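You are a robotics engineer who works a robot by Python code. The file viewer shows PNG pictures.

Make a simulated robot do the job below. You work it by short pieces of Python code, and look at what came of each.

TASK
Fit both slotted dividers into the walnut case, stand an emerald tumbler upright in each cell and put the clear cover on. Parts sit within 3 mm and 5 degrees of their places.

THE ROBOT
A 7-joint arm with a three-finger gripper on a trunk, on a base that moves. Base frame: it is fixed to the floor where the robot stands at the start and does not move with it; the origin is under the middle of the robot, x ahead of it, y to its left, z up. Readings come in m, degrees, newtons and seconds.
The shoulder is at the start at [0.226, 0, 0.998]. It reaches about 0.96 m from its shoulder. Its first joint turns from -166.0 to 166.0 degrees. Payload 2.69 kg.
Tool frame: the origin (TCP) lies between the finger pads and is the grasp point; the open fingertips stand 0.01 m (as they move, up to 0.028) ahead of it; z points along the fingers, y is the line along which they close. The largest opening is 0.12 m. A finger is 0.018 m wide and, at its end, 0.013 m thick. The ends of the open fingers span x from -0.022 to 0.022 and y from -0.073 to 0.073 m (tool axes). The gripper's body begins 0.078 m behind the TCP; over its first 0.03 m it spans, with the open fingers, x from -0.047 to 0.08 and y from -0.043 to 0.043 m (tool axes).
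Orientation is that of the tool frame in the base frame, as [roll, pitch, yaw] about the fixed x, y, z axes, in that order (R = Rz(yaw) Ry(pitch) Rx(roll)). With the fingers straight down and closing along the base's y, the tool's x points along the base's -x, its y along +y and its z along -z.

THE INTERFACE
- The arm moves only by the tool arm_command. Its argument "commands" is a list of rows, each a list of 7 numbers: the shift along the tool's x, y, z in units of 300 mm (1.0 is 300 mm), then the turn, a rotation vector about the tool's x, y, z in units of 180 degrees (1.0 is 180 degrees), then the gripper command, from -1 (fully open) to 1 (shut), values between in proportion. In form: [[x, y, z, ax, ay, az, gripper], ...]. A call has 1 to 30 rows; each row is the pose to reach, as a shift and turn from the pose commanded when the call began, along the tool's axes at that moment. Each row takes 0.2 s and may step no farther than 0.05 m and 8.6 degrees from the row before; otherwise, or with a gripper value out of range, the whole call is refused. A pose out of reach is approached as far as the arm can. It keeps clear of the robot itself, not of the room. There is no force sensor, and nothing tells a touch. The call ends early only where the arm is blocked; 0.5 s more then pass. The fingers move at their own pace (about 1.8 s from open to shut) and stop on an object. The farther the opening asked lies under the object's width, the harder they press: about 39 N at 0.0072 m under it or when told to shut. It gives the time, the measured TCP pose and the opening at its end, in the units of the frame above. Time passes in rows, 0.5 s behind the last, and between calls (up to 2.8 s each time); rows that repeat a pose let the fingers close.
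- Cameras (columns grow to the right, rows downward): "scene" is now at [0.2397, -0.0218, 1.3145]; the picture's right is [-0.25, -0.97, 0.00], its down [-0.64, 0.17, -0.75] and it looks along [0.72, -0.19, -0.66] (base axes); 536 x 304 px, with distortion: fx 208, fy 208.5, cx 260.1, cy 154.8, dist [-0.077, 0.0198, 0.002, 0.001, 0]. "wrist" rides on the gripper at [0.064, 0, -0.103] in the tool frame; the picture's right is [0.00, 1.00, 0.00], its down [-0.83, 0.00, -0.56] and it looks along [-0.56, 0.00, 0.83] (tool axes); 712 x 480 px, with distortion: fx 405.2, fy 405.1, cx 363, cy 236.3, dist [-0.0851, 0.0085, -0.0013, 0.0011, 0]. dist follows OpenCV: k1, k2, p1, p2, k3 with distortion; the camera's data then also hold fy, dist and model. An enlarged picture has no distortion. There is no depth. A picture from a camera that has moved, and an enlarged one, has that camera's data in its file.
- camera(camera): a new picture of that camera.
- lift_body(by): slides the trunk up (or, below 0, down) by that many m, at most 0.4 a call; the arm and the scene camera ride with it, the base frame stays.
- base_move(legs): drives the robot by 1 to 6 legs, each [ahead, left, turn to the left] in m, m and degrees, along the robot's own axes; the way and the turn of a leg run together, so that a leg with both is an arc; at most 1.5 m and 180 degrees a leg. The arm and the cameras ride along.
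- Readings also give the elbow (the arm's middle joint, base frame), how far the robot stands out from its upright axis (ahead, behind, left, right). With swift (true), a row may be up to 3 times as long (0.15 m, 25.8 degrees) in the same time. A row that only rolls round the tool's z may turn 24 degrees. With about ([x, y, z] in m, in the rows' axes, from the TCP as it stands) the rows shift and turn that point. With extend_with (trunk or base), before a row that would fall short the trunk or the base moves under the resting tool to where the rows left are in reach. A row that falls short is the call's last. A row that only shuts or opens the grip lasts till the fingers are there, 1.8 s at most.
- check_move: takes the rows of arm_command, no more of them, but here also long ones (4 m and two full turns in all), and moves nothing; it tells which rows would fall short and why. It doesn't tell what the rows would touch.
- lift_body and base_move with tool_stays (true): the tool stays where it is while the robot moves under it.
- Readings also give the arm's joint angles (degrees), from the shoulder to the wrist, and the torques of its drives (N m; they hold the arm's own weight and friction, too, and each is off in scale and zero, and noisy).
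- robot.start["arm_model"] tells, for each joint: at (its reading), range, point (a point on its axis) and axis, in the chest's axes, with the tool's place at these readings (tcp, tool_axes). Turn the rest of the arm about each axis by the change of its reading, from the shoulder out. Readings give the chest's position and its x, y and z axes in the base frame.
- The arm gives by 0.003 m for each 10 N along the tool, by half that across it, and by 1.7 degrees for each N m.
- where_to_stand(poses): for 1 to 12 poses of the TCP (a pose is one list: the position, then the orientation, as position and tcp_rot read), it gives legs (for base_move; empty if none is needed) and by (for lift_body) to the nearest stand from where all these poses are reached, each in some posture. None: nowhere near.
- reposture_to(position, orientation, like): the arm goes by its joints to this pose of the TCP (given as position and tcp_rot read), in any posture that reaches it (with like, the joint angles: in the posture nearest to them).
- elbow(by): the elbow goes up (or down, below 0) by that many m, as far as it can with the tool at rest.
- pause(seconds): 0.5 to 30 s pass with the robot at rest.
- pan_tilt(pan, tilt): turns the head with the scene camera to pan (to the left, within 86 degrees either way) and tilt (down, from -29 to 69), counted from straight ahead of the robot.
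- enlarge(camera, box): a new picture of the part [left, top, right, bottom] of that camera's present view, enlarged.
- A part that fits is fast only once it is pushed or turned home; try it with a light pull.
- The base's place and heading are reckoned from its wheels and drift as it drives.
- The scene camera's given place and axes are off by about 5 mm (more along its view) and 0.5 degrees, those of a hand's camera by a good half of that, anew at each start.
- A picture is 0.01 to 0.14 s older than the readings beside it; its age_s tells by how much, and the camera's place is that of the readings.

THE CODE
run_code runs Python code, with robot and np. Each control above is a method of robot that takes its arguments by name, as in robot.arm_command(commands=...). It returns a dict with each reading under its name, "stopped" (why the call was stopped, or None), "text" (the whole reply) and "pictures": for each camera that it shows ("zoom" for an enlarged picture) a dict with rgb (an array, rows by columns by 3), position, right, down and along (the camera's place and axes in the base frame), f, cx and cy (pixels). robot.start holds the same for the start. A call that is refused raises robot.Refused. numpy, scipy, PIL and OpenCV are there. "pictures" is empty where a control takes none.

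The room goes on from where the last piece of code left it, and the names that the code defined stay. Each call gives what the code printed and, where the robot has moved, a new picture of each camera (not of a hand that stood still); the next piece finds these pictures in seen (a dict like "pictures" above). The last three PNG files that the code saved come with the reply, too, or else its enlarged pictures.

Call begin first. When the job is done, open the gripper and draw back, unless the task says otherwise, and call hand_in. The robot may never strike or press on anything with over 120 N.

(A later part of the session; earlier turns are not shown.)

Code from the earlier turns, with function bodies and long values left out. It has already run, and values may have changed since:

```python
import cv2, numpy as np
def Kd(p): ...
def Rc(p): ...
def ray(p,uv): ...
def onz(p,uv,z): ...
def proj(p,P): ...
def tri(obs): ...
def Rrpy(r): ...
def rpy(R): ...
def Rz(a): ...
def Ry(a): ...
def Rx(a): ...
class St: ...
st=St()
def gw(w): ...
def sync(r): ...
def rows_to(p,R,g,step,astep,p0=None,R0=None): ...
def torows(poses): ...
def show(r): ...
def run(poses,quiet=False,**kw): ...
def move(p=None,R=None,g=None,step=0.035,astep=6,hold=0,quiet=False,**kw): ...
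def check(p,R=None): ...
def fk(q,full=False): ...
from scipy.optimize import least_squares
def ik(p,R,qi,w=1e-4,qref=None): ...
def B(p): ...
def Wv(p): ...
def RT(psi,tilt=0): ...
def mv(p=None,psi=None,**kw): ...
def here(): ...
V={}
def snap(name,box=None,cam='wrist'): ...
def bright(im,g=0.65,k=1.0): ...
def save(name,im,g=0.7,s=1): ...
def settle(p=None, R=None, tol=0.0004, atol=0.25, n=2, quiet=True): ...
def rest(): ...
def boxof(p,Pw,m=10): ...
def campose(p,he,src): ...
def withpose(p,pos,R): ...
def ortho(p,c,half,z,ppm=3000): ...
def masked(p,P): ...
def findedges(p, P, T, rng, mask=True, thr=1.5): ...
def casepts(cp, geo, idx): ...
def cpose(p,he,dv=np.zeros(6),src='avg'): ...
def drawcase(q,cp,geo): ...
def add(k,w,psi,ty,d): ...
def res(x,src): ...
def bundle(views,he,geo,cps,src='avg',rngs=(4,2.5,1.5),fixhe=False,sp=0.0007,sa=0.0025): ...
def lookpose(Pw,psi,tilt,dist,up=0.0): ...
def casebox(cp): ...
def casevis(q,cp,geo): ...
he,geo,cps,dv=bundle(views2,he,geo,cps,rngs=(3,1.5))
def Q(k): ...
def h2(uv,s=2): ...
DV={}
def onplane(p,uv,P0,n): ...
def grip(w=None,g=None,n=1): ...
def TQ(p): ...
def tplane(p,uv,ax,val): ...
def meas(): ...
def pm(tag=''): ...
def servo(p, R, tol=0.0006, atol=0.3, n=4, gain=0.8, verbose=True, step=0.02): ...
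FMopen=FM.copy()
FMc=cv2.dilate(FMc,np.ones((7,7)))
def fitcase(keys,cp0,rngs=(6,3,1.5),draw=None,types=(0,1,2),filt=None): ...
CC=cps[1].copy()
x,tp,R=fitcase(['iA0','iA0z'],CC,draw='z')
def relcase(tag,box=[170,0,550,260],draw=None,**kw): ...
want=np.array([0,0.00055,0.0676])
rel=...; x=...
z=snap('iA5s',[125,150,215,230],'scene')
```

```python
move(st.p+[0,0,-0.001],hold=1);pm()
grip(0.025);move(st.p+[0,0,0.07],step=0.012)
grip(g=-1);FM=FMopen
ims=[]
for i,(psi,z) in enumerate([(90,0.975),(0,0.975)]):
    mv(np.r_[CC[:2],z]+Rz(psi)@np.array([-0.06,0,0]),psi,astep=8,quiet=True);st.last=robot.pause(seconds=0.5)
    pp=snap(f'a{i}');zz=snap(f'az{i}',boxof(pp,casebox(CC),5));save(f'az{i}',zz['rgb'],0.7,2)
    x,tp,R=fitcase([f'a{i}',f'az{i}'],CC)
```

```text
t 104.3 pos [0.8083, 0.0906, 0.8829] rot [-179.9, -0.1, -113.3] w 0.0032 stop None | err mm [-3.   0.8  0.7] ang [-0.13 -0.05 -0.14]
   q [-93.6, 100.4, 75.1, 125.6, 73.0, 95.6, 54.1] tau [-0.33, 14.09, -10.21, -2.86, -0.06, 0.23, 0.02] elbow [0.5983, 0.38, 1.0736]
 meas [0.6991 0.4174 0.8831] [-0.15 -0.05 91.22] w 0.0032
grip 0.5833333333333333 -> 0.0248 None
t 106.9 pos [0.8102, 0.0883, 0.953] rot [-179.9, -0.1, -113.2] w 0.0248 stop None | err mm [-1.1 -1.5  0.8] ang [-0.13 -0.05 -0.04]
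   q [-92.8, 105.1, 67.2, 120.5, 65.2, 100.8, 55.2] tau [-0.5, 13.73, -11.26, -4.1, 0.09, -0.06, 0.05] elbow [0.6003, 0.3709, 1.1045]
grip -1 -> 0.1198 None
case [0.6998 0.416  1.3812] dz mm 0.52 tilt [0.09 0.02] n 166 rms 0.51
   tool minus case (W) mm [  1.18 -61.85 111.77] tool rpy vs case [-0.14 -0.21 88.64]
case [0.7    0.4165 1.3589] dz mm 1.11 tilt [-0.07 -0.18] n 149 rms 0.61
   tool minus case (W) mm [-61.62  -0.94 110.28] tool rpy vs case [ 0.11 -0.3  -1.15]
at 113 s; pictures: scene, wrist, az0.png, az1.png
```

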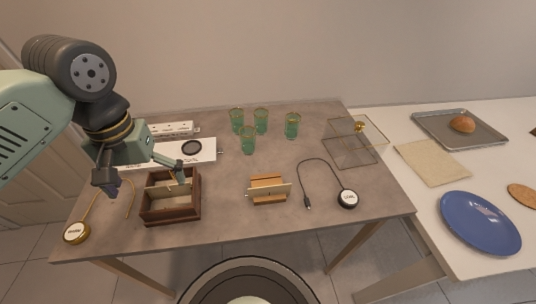

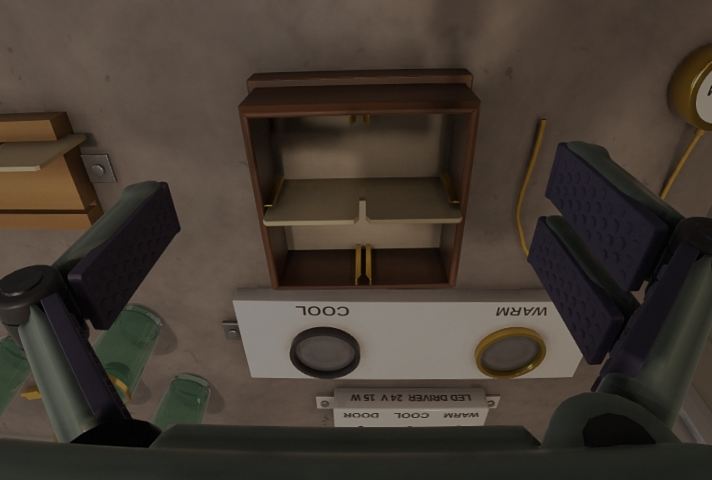

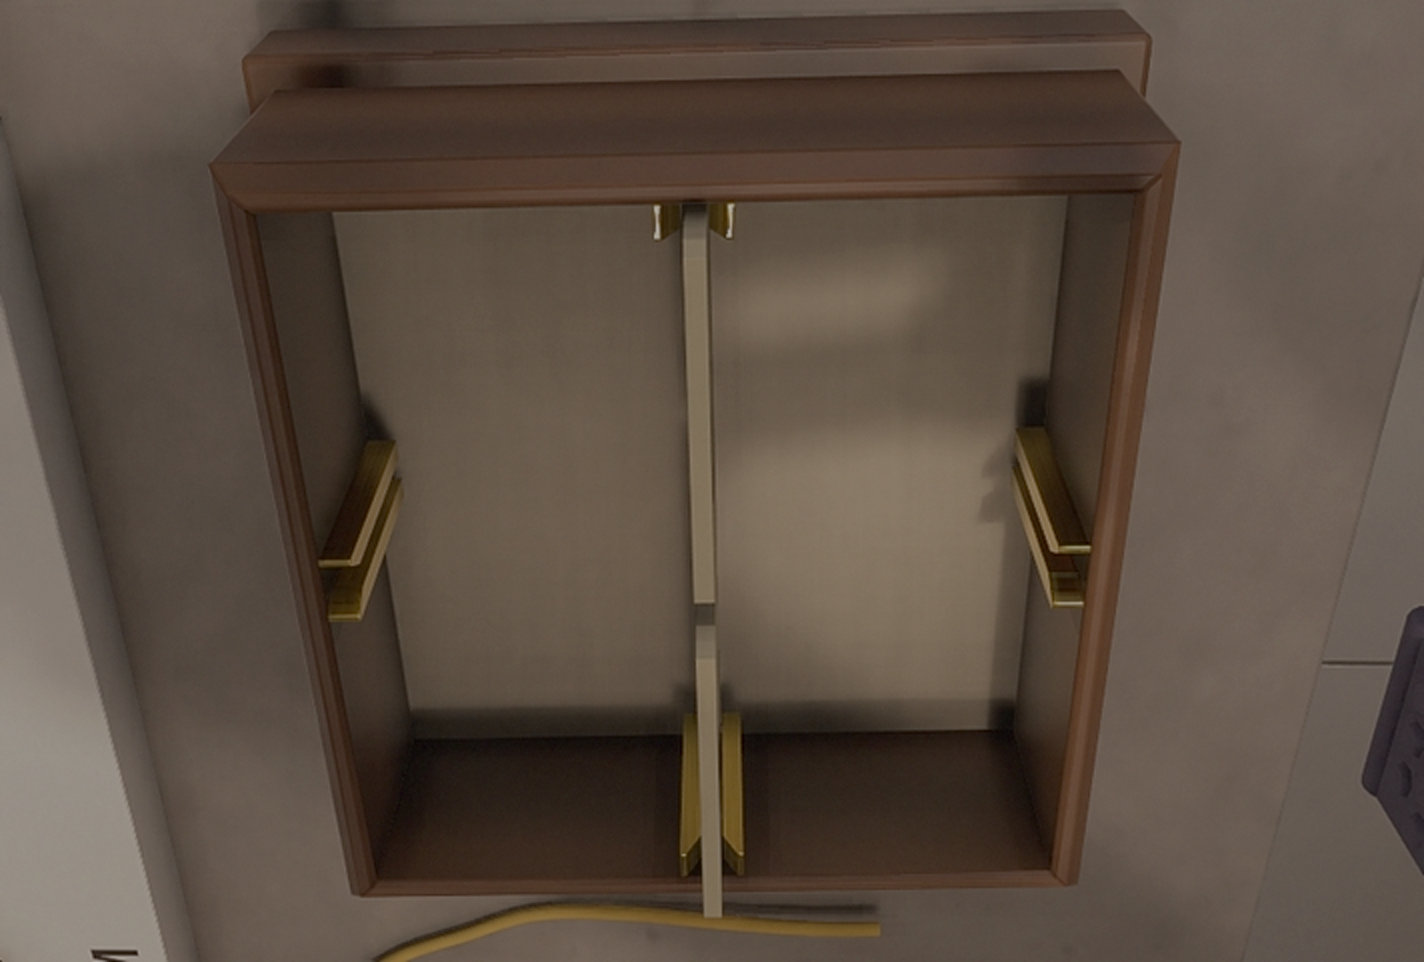

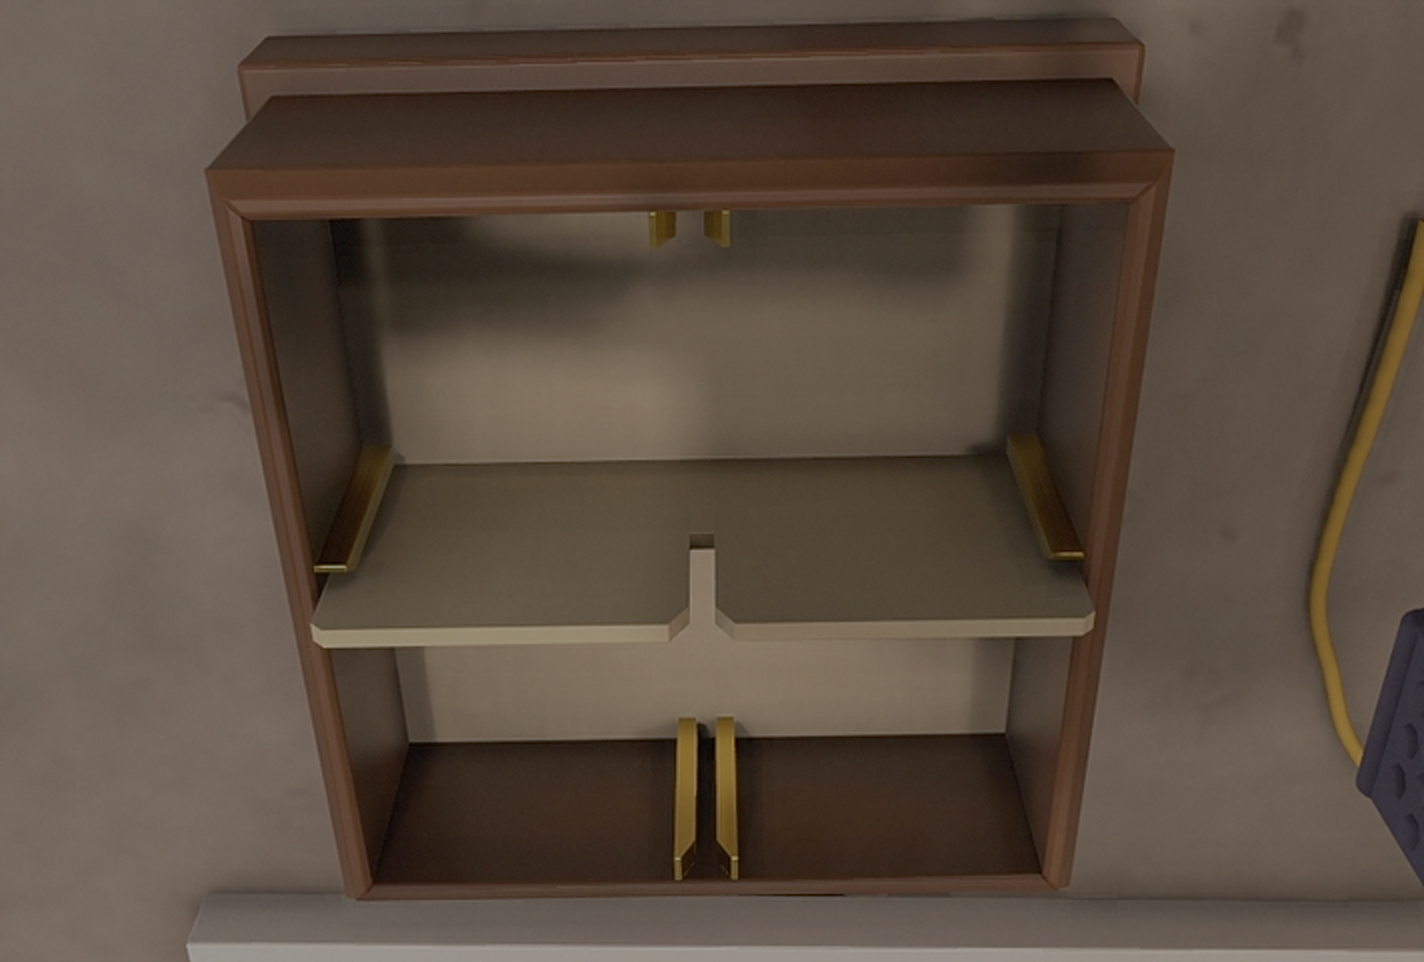

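```python
for a,b in(((721,917),(1079,616)),((706,223),(325,629))):
    X,e=tri([(Q('az0'),h2(a)),(Q('az1'),h2(b))]);print(Wv(X),e)
CC=np.array([0.6999,0.4162,1.37])
cB,yB=DV['B'];RB=RT(90+yB);PB=B([cB[0],cB[1],0.8712])+RB@np.array([0.028,0,0])
move(PB+[0,0,0.10],RB,g=gw(0.03),astep=8);move(PB+[0,0,0.035],step=0.02);servo(PB+[0,0,0.035],RB,n=1,gain=0.7)
z=snap('gB0',[240,0,490,330]);save('z',z['rgb'])
```

```text
[0.6968 0.4735 0.8779] [array([ 0.8, -1. ]), array([0.9, 1.1])]
[0.7009 0.3579 0.8726] [array([-4.6,  5.2]), array([-4.3, -4.1])]
t 116.7 pos [0.6614, -0.1606, 0.9706] rot [-179.8, 0.5, -114.5] w 0.03 stop None | err mm [-1.6 -0.7 -0.6] ang [ 0.37 -0.39  0.3 ]
   q [-54.0, 115.6, 63.8, 127.9, 54.4, 93.1, 8.8] tau [-1.02, 10.78, -10.62, -5.42, 0.09, -0.16, 0.12] elbow [0.7304, 0.1921, 1.1682]
t 118.0 pos [0.6603, -0.1624, 0.9046] rot [-179.7, 0.3, -114.6] w 0.03 stop None | err mm [-2.7 -2.5 -1.6] ang [ 0.15 -0.4   0.2 ]
   q [-51.9, 108.9, 71.0, 133.7, 63.8, 90.2, 4.7] tau [-1.22, 11.63, -10.62, -4.33, 0.02, 0.02, 0.11] elbow [0.7492, 0.1863, 1.127]
  servo err mm [1.1 3.7 1.3] deg [-0.3   0.26 -0.2 ]
  servo err mm [-0.4 -1.1 -1.2] deg [ 0.02 -0.38 -0.15]
at 120 s; pictures: scene, wrist, z.png
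```

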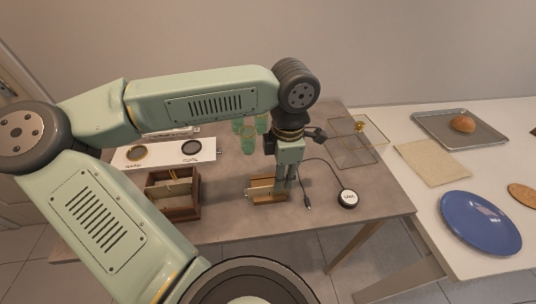

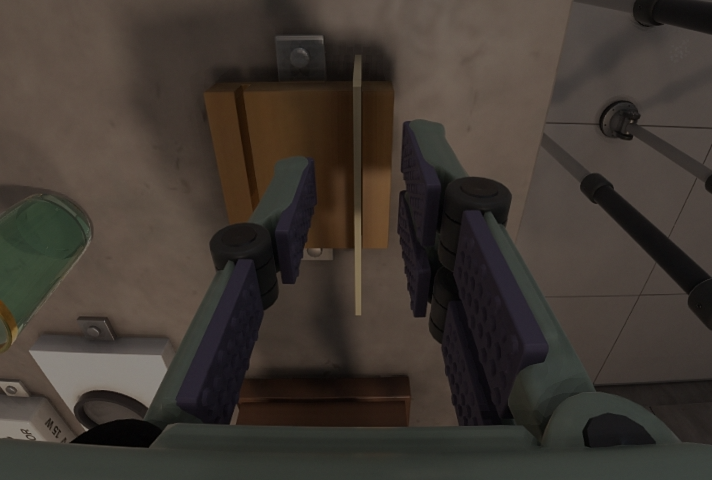

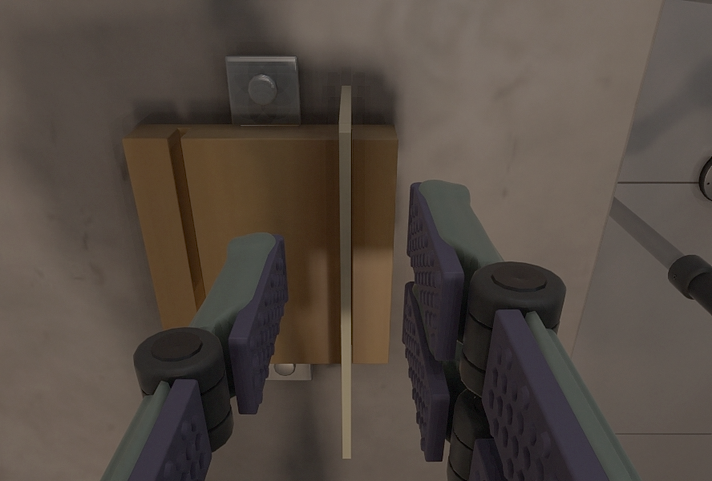

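```python
move(st.p+B([-0.0002,-0.0005,-0.0355]),step=0.008);servo(PB,RB,n=1,gain=0.6,tol=0.001)
z=snap('gB1',[300,0,420,120]);a=z['rgb'];z=snap('gB1b',[300,300,420,420]);b=z['rgb']
grip(0.008);grip(g=1.0,n=2);st.last=robot.pause(seconds=0.5);gpB=pm('gripped')
r=move(st.p+[0,0,0.03],step=0.006);r=move(st.p+[0,0,0.075],step=0.02);st.last=robot.pause(seconds=0.5);pm()
z=snap('gB2',[300,0,420,120]);c=z['rgb'];z=snap('gB2b',[300,300,420,420]);d=z['rgb']
save('m',np.vstack([np.hstack([a,b]),np.hstack([c,d])]))
```

```text
t 121.6 pos [0.6652, -0.1551, 0.8715] rot [179.7, 0.0, -114.7] w 0.03 stop None | err mm [ 0.7  3.2 -0.1] ang [0.24 0.02 0.25]
   q [-52.9, 106.3, 75.8, 135.9, 68.3, 87.7, 5.1] tau [-0.77, 11.9, -11.17, -3.44, -0.03, -0.04, 0.08] elbow [0.7549, 0.1955, 1.1063]
  servo err mm [ 0.2 -4.2 -0.2] deg [ 0.1  -0.32 -0.18]
  servo err mm [-0.3 -0.6  0.1] deg [0.26 0.2  0.33]
grip 0.8666666666666667 -> 0.0083 None
grip 1.0 -> 0.0031 None
gripped meas [0.6699 0.13   0.8711] [-0.19  0.26 89.38] w 0.0031
t 127.1 pos [0.6642, -0.1606, 0.9023] rot [-179.7, -0.3, -115.2] w 0.0031 stop None | err mm [ 0.7 -0.   0.8] ang [-0.26 -0.2  -0.15]
   q [-52.4, 108.1, 71.5, 133.8, 64.5, 89.9, 5.8] tau [0.25, 12.53, -10.07, -4.52, 0.0, -0.01, 0.07] elbow [0.7521, 0.1915, 1.1189]
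t 128.4 pos [0.6641, -0.1601, 0.9772] rot [-179.7, -0.3, -115.2] w 0.0031 stop None | err mm [0.6 0.5 0.7] ang [-0.26 -0.2  -0.15]
   q [-52.8, 112.2, 61.8, 127.2, 55.4, 96.6, 8.0] tau [0.12, 12.33, -9.85, -5.38, -0.04, -0.16, 0.05] elbow [0.742, 0.1872, 1.1506]
 meas [0.6704 0.1294 0.9769] [-0.18  0.27 89.34] w 0.0031
at 129 s; pictures: scene, wrist, m.png
```

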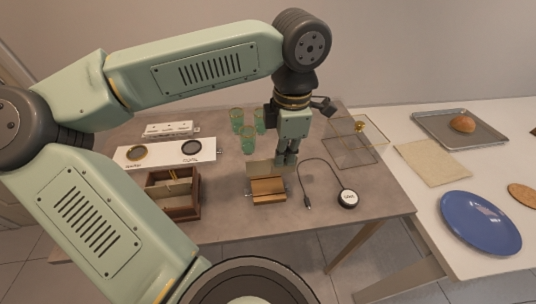

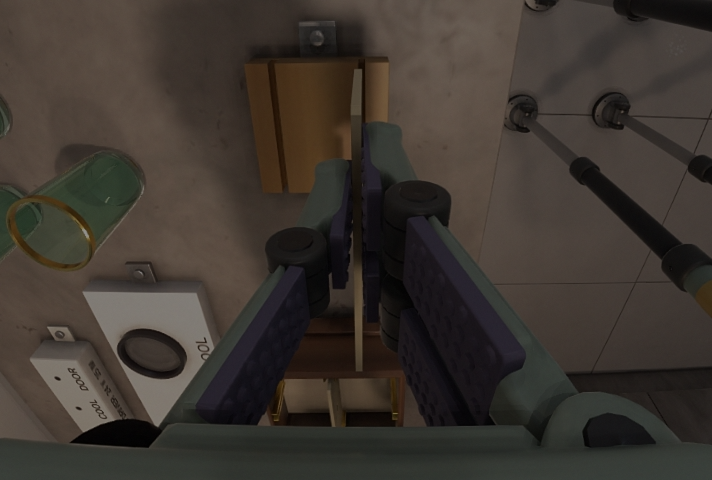

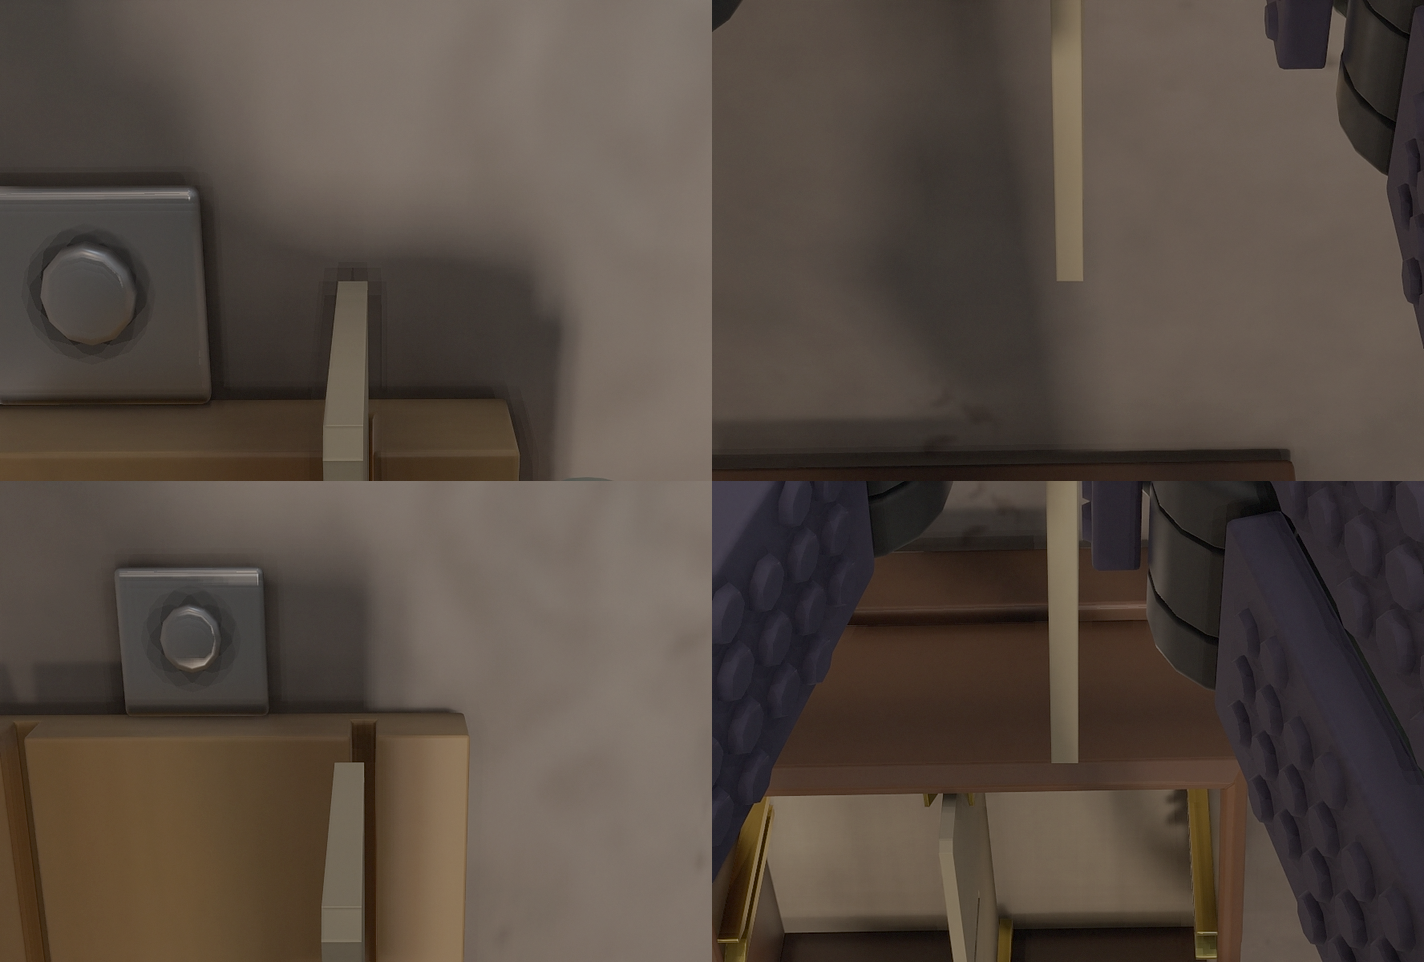

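```python
def fitdiv(obs):
    def f(x):
        R=Ry(x[3])@Rz(x[4]);return np.concatenate([proj(TQ(V[k]),x[:3]+R@np.array(P))[0]-uv for k,uv,P in obs])
    s=least_squares(f,[-0.028,0,0.0095,0,0],x_scale=[.001,.001,.001,1,1]);print('divider in tool',s.x[:3]*1000,s.x[3:],s.fun.round(1));return s.x
dB=fitdiv([('gB2',(349,281),(.059,0,.053)),('gB2',(341.5,426),(.059,0,.002)),('gB2',(341.5,461),(.057,0,0)),('gB2b',(353,282),(-.057,0,0))])
RI=RT(CC[2]);PI=B([CC[0],CC[1],0])-RI@np.array([dB[0],dB[1],0])
r=move(PI+[0,0,0.98],RI,step=0.03,astep=6);r=move(PI+[0,0,0.958],RI,step=0.008)
FM=FMc
rel,R,x=relcase('iB0',box=[150,0,570,285],draw='z')
z=snap('iB0s',[125,140,220,230],'scene');save('zs',z['rgb'],1,2)
```

```text
divider in tool [-27.0929  -0.2015   8.9746] [-0.2096 -0.1311] [ 0.4  0.  -0.1 -0.  -0.2  0.   0.  -0. ]
t 132.4 pos [0.782, 0.0976, 0.981] rot [-180.0, -0.2, 156.9] w 0.0031 stop None | err mm [-2.6 -1.7  1. ] ang [0.08 0.18 0.03]
   q [-95.8, 105.2, 61.3, 122.2, 60.9, 104.6, 144.1] tau [-0.18, 13.85, -10.86, -4.08, 0.16, 0.16, 0.06] elbow [0.5798, 0.3765, 1.11]
t 133.5 pos [0.7835, 0.0983, 0.9582] rot [179.9, -0.2, 157.0] w 0.0031 stop None | err mm [-1.1 -1.   0.2] ang [0.17 0.14 0.13]
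   q [-96.3, 104.2, 64.1, 124.1, 63.2, 102.4, 144.1] tau [-0.54, 13.28, -11.35, -4.04, 0.04, 0.07, 0.1] elbow [0.5764, 0.3835, 1.0998]
case [0.6985 0.4156 1.4314] dz mm -0.14 tilt [-0.01  0.09] n 102 rms 0.37
   tool minus case (W) mm [-27.23  -1.69  94.37] tool rpy vs case [0.02 0.18 0.07]
at 134 s; pictures: scene, wrist, z.png, zs.png
```

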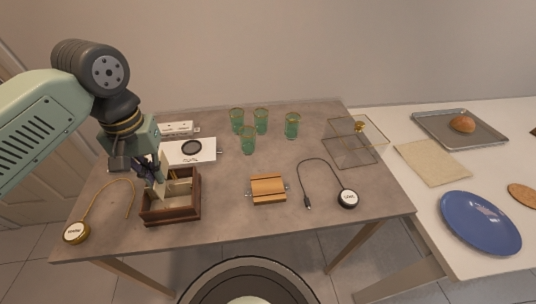

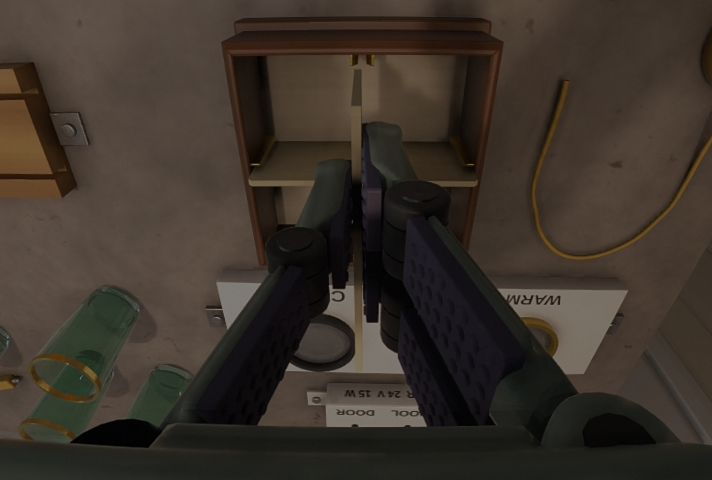

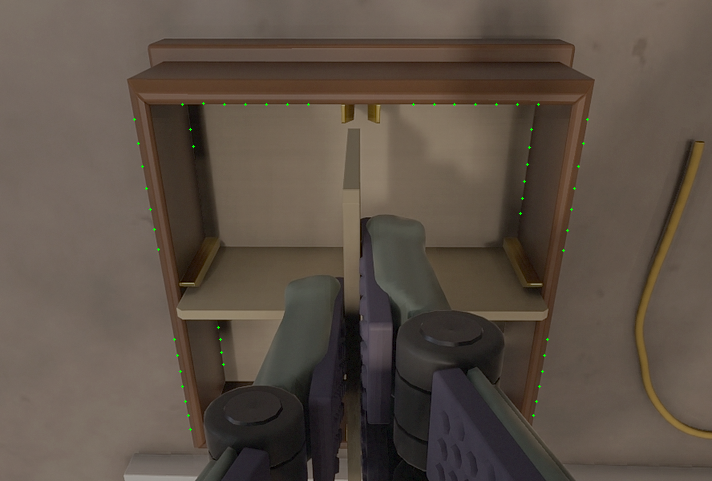

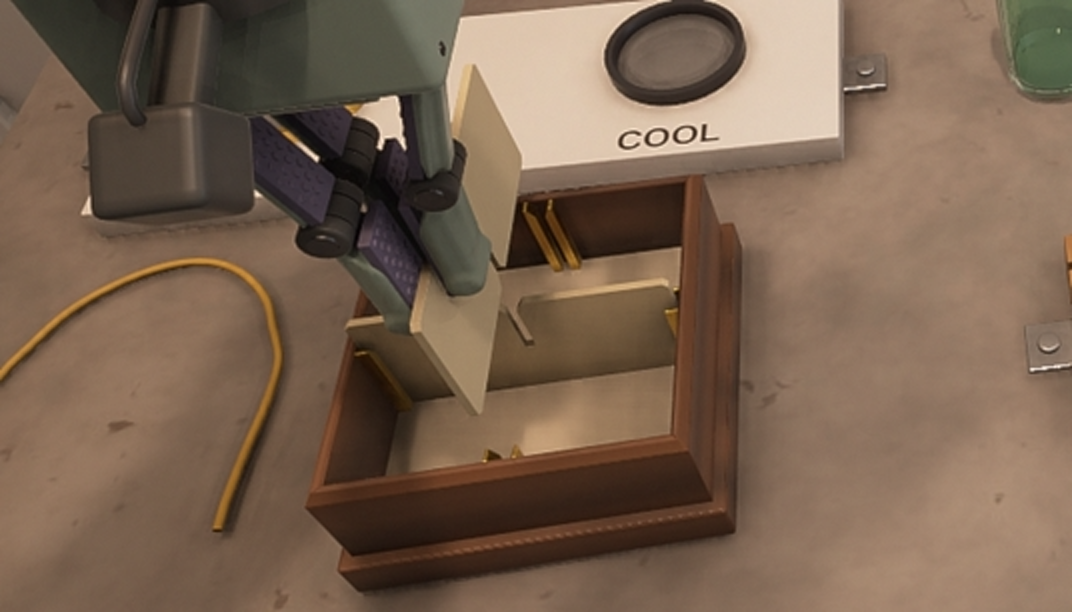

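```python
wantB=np.array([-0.0273,-0.0005,0])
def stage(z,tag,want,gain=0.7,step=0.003,box=[130,0,590,310],lim=0.002,**kw):
    global rel,R,x
    d=(want-rel)*gain;d[:2]=np.clip(d[:2],-lim,lim);d[2]=z-rel[2]
    r=move(st.p+B(d),step=step)
    rel,R,x=relcase(tag,box=box,**kw);return r
stage(0.082,'iB1',wantB,gain=0.9)
stage(0.069,'iB2',wantB,step=0.002,draw='z')
z=snap('iB2s',[125,150,215,230],'scene');save('zs',z['rgb'],1,2)
```

```text
t 135.3 pos [0.7845, 0.0999, 0.9465] rot [179.9, -0.2, 157.0] w 0.0031 stop None | err mm [-0.5 -0.4  0.9] ang [0.17 0.14 0.13]
   q [-96.5, 103.0, 65.5, 125.1, 64.8, 101.7, 144.1] tau [-0.46, 13.42, -11.48, -3.59, 0.04, -0.13, 0.04] elbow [0.5765, 0.3844, 1.0942]
case [0.6994 0.4161 1.4118] dz mm 0.46 tilt [-0.01  0.09] n 105 rms 0.33
   tool minus case (W) mm [-27.01   0.34  81.85] tool rpy vs case [0.06 0.15 0.07]
t 137.4 pos [0.7841, 0.1005, 0.9339] rot [179.9, -0.2, 157.0] w 0.0031 stop None | err mm [-0.5  0.6  1.1] ang [0.17 0.14 0.13]
   q [-96.7, 102.1, 66.8, 126.1, 66.1, 100.9, 143.9] tau [0.06, 13.34, -11.0, -3.41, 0.17, -0.16, 0.05] elbow [0.5776, 0.3823, 1.0855]
case [0.6989 0.4153 1.4181] dz mm 0.5 tilt [0.01 0.09] n 97 rms 0.32
   tool minus case (W) mm [-27.31   0.62  69.98] tool rpy vs case [0.02 0.18 0.05]
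at 138 s; pictures: scene, wrist, z.png, zs.png
```

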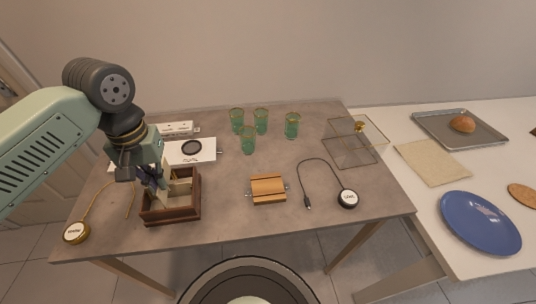

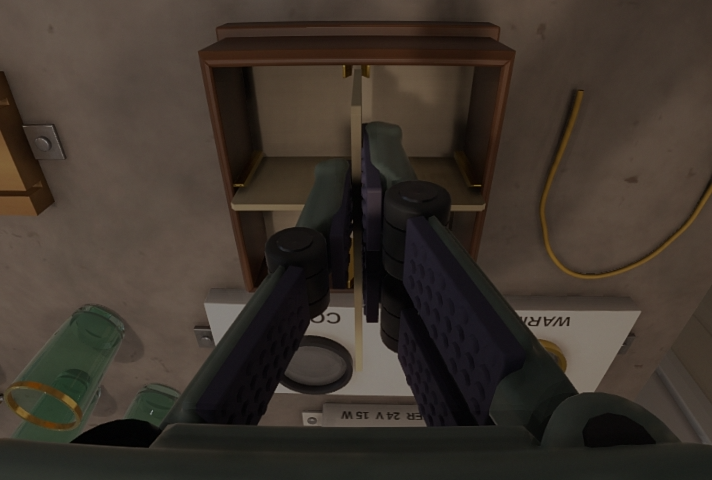

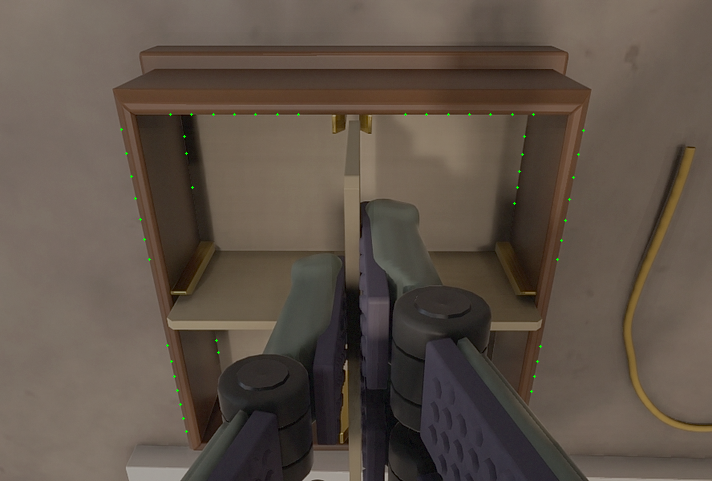

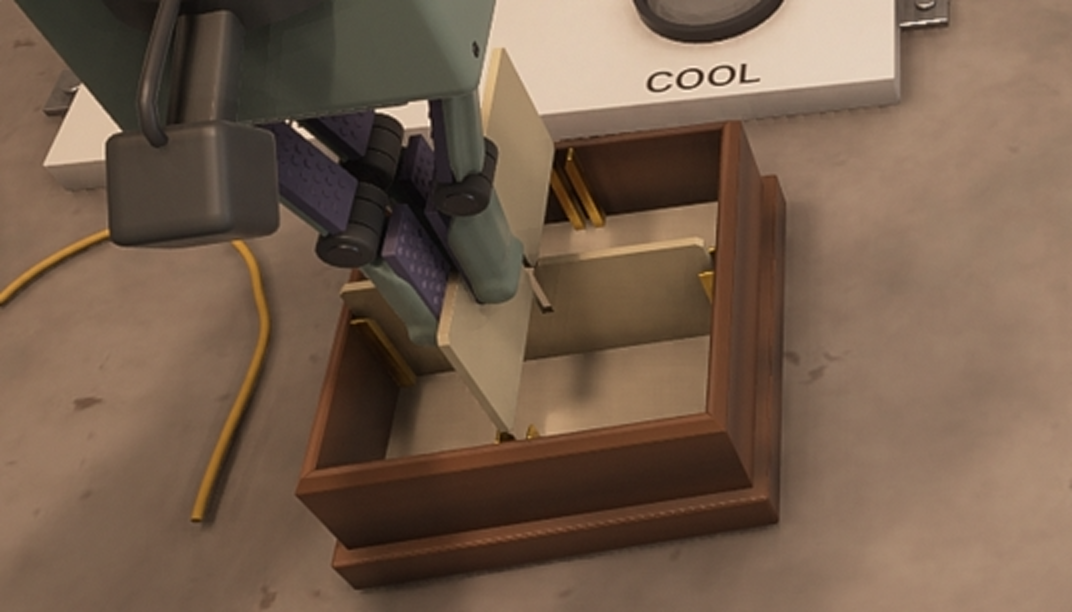

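```python
stage(0.054,'iB3',wantB,gain=0.7,step=0.002)
if abs(rel[2]-0.054)<0.0025:
    stage(0.040,'iB4',wantB,gain=0.5,step=0.002,draw='z',lim=0.0006)
z=snap('iB4s',[125,150,215,230],'scene');save('zs',z['rgb'],1,2)
```

```text
t 140.0 pos [0.784, 0.0994, 0.9176] rot [179.9, -0.1, 156.8] w 0.0031 stop None | err mm [-0.3  0.3  0.8] ang [ 0.13  0.05 -0.07]
   q [-96.6, 101.0, 68.6, 127.6, 68.1, 99.8, 143.3] tau [0.01, 13.73, -11.31, -3.18, -0.45, -0.44, 0.07] elbow [0.5799, 0.3863, 1.0804]
case [0.6987 0.4159 1.4107] dz mm -0.07 tilt [0.06 0.1 ] n 95 rms 0.37
   tool minus case (W) mm [-27.16  -0.85  54.21] tool rpy vs case [0.07 0.16 0.01]
t 142.3 pos [0.7839, 0.0983, 0.9027] rot [-180.0, -0.1, 156.9] w 0.0031 stop None | err mm [-0.4 -1.   0.1] ang [0.04 0.09 0.03]
   q [-96.8, 99.8, 70.4, 128.5, 69.9, 98.8, 143.2] tau [-0.65, 13.74, -11.39, -3.0, 0.02, -0.18, 0.02] elbow [0.5811, 0.3886, 1.0743]
case [0.6988 0.4158 1.3804] dz mm -1.0 tilt [0.05 0.08] n 97 rms 0.33
   tool minus case (W) mm [-26.96  -0.77  39.5 ] tool rpy vs case [0.07 0.15 0.05]
at 143 s; pictures: scene, wrist, z.png, zs.png
```

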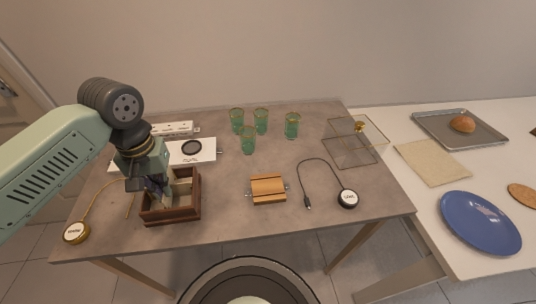

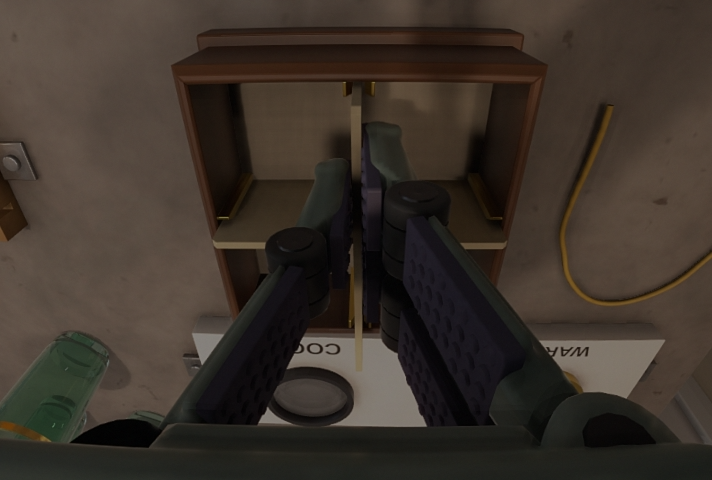

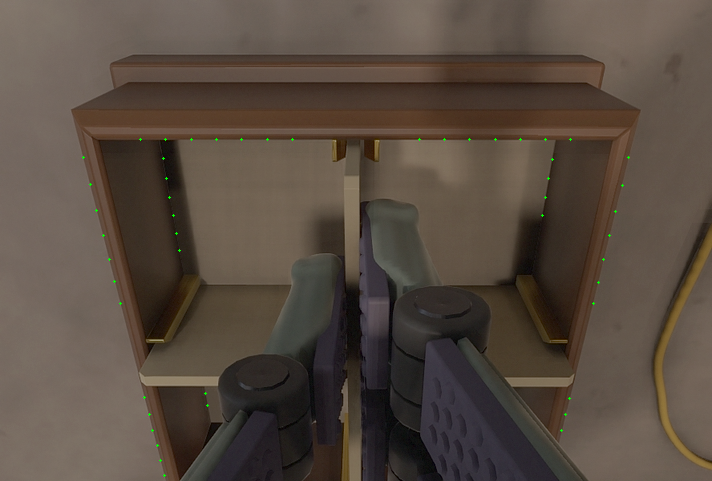

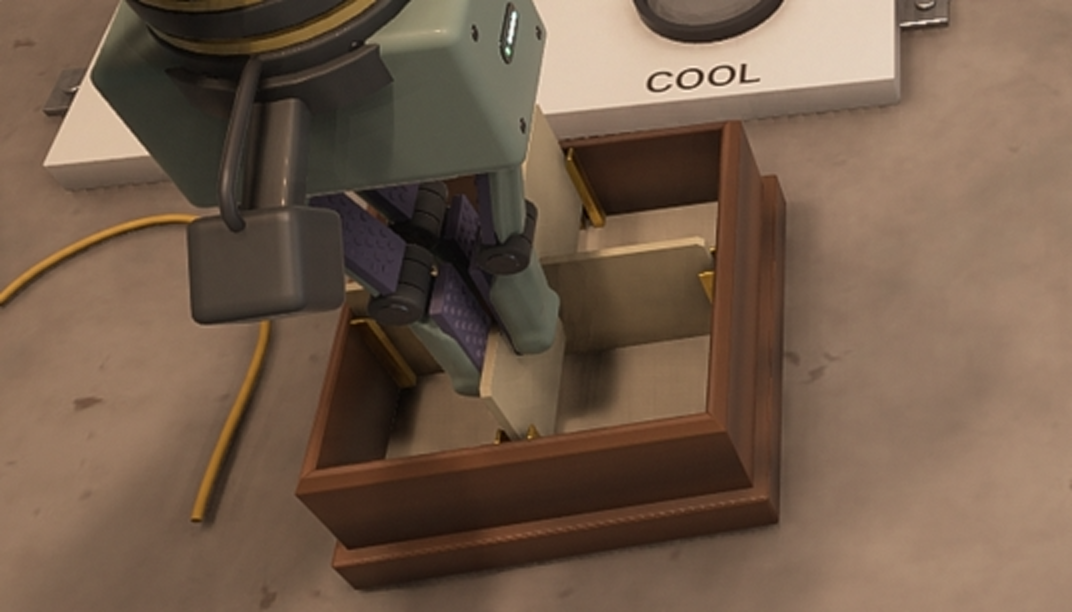

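```python
stage(0.0228,'iB5',wantB,gain=0.4,step=0.002,lim=0.0004,box=[100,0,620,350])
if rel[2]<0.0255:
    grip(0.025);move(st.p+[0,0,0.07],step=0.012)
    grip(g=-1);FM=FMopen
    for i,(psi,z) in enumerate([(0,0.975),(90,0.975)]):
        mv(np.r_[CC[:2],z]+Rz(psi)@np.array([-0.06,0,0]),psi,astep=8,quiet=True);st.last=robot.pause(seconds=0.5)
        pp=snap(f'b{i}');zz=snap(f'bz{i}',boxof(pp,casebox(CC),8));save(f'bz{i}',zz['rgb'],0.7,2)
        x,tp,R=fitcase([f'b{i}',f'bz{i}'],CC)
```

```text
t 144.9 pos [0.7836, 0.0996, 0.8885] rot [-179.9, 0.0, 156.8] w 0.0031 stop None | err mm [-0.6  0.1  2.6] ang [-0.09  0.04 -0.07]
   q [-97.3, 98.5, 72.2, 129.6, 71.9, 97.8, 143.3] tau [-2.28, 13.55, -9.76, -3.02, 0.1, 1.44, 0.06] elbow [0.578, 0.392, 1.0622]
case [0.6988 0.416  1.3714] dz mm 0.6 tilt [0.1  0.02] n 85 rms 0.43
   tool minus case (W) mm [-27.92   0.2   24.33] tool rpy vs case [-0.07  0.03 -0.04]
grip 0.5833333333333333 -> 0.0248 None
t 147.9 pos [0.7833, 0.0994, 0.9571] rot [179.8, 0.2, 156.9] w 0.0248 stop None | err mm [-0.9 -0.1  1.2] ang [ 0.11 -0.26  0.03]
   q [-96.4, 103.6, 64.0, 124.8, 63.9, 102.5, 143.8] tau [-0.08, 13.68, -10.87, -4.2, 0.09, -0.03, 0.09] elbow [0.5749, 0.3837, 1.1013]
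grip -1 -> 0.12 None
case [0.6998 0.4155 1.3927] dz mm 1.28 tilt [-0.09 -0.11] n 154 rms 0.52
   tool minus case (W) mm [-60.73  -1.5  110.45] tool rpy vs case [-0.15 -0.23 -1.31]
case [0.6992 0.4158 1.3581] dz mm 0.82 tilt [0.1  0.04] n 152 rms 0.53
   tool minus case (W) mm [ -1.15 -60.54 111.63] tool rpy vs case [ 0.21 -0.27 88.76]
at 154 s; pictures: scene, wrist, bz0.png, bz1.png
```

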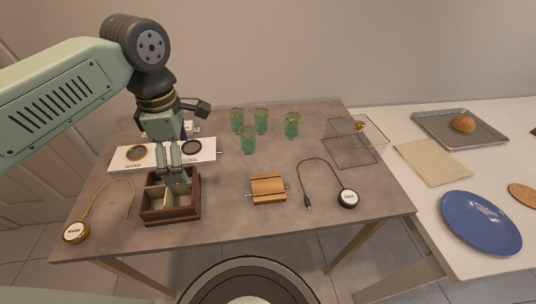

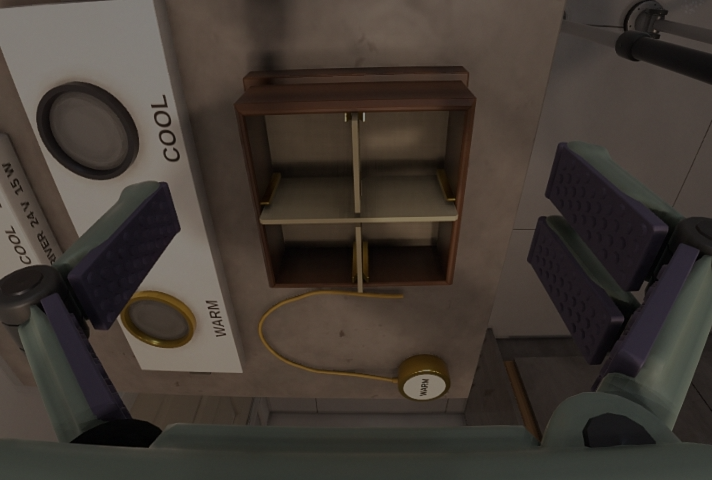

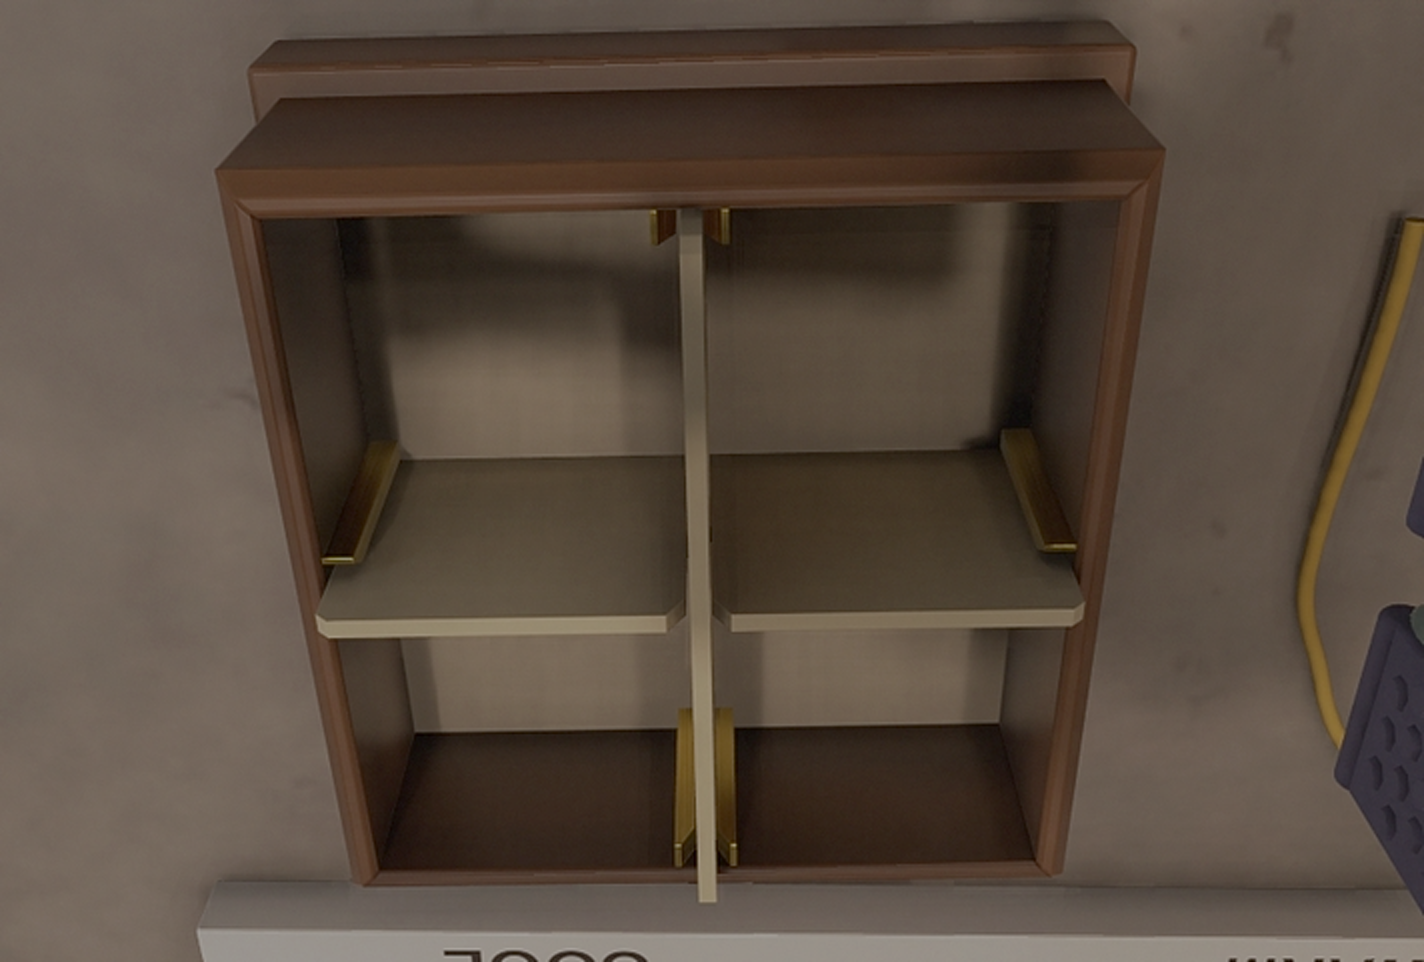

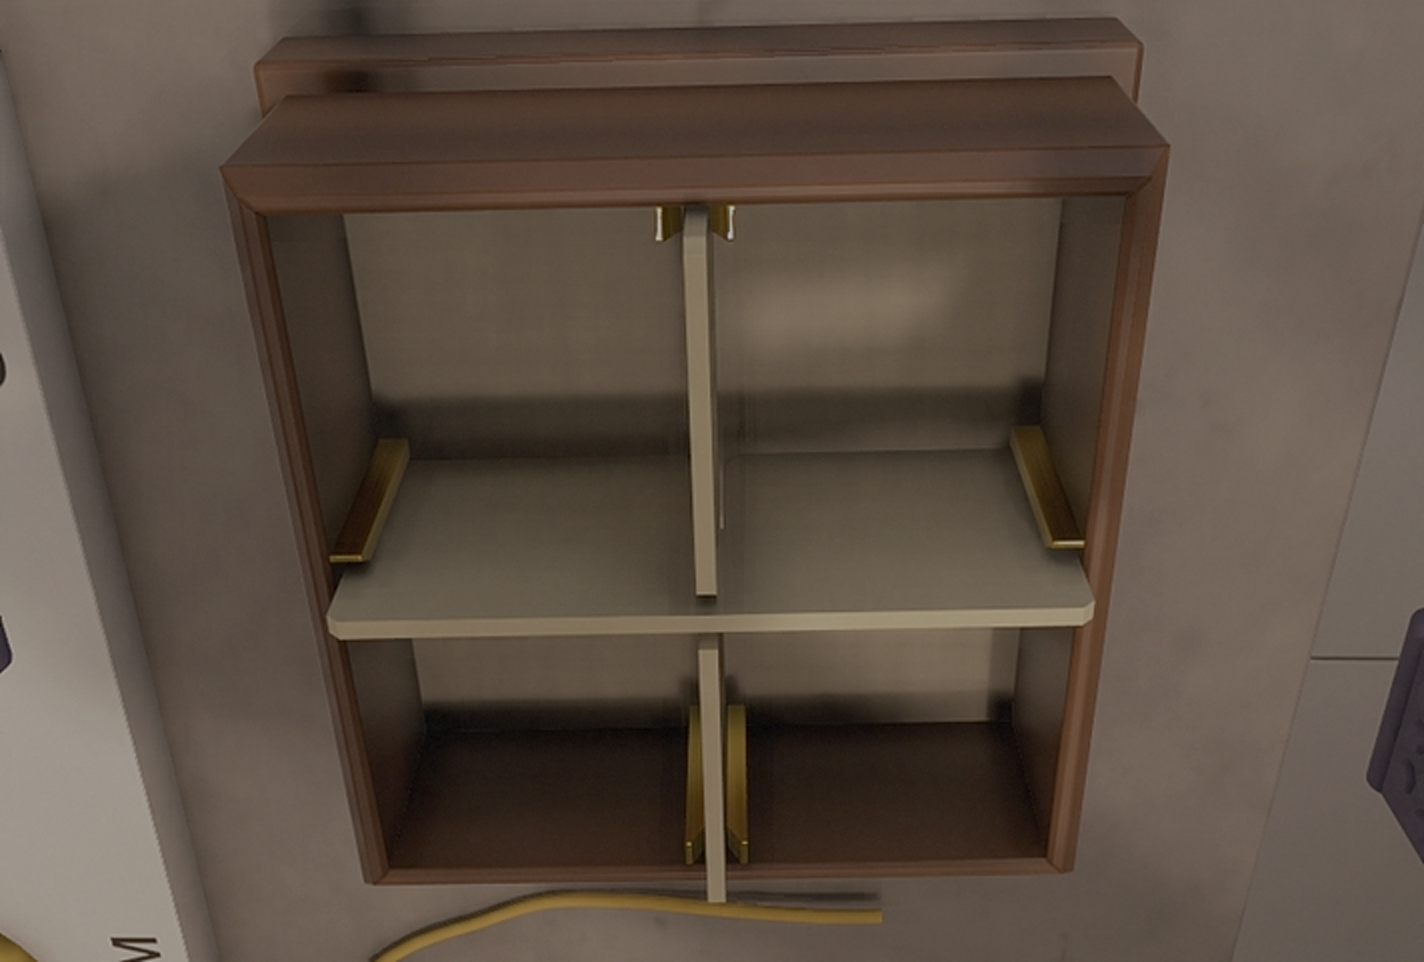

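```python
for a,b in(((1069,608),(726,901)),((329,620),(708,254)),((699,902),(341,621)),((680,256),(1080,608))):
    X,e=tri([(Q('bz0'),h2(a)),(Q('bz1'),h2(b))]);print(Wv(X),e)
CC=np.array([0.6994,0.4159,1.38])
ims=[]
for i,(p,psi) in enumerate([((0.82,0.14,1.02),0),((0.93,0.05,1.02),90),((0.95,0.17,1.02),90)]):
    check(B(p),RT(psi))
    r=mv(p,psi,astep=6)
    if r['stopped']: break
    st.last=robot.pause(seconds=0.5)
    pp=snap(f't{i}');save(f't{i}',pp['rgb'],0.7,2)
```

```text
[0.6963 0.4719 0.8792] [array([0.5, 0.7]), array([ 0.5, -0.6])]
[0.6992 0.3589 0.8778] [array([-0.6, -0.6]), array([-0.7,  0.8])]
[0.7554 0.4156 0.8791] [array([-0.7, -0.9]), array([-0.8,  1. ])]
[0.6425 0.4133 0.878 ] [array([0.5, 0.6]), array([ 0.5, -0.5])]
every row is in reach
t 157.5 pos [0.8048, -0.2116, 1.0202] rot [179.8, 0.1, 155.6] w 0.12 stop None | err mm [0.6 1.1 0.2] ang [ 0.14 -0.17  0.1 ]
   q [-40.9, 109.4, 67.5, 97.7, 66.7, 108.3, 115.0] tau [-0.77, 16.47, -12.35, -3.24, 0.15, -0.09, 0.07] elbow [0.7687, 0.1258, 1.1324]
every row is in reach
t 161.3 pos [0.8671, -0.3396, 1.0206] rot [180.0, 0.4, -114.2] w 0.12 stop None | err mm [0.1 0.6 0.6] ang [ 0.36 -0.16  0.3 ]
   q [-17.7, 117.6, 88.9, 65.4, 65.1, 102.2, 38.6] tau [-0.96, 21.94, -11.35, -3.57, 0.04, -0.12, 0.05] elbow [0.746, -0.0123, 1.1665]
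every row is in reach
t 163.1 pos [0.9364, -0.238, 1.0226] rot [-179.8, 0.2, -114.4] w 0.12 stop None | err mm [1.4 1.3 2.6] ang [ 0.1  -0.26  0.1 ]
   q [-31.1, 116.8, 86.4, 67.6, 66.2, 102.8, 49.4] tau [-0.13, 21.67, -10.8, -3.99, 0.09, 0.14, 0.02] elbow [0.7595, 0.0627, 1.1616]
at 164 s; pictures: scene, wrist, t0.png, t1.png, t2.png
```

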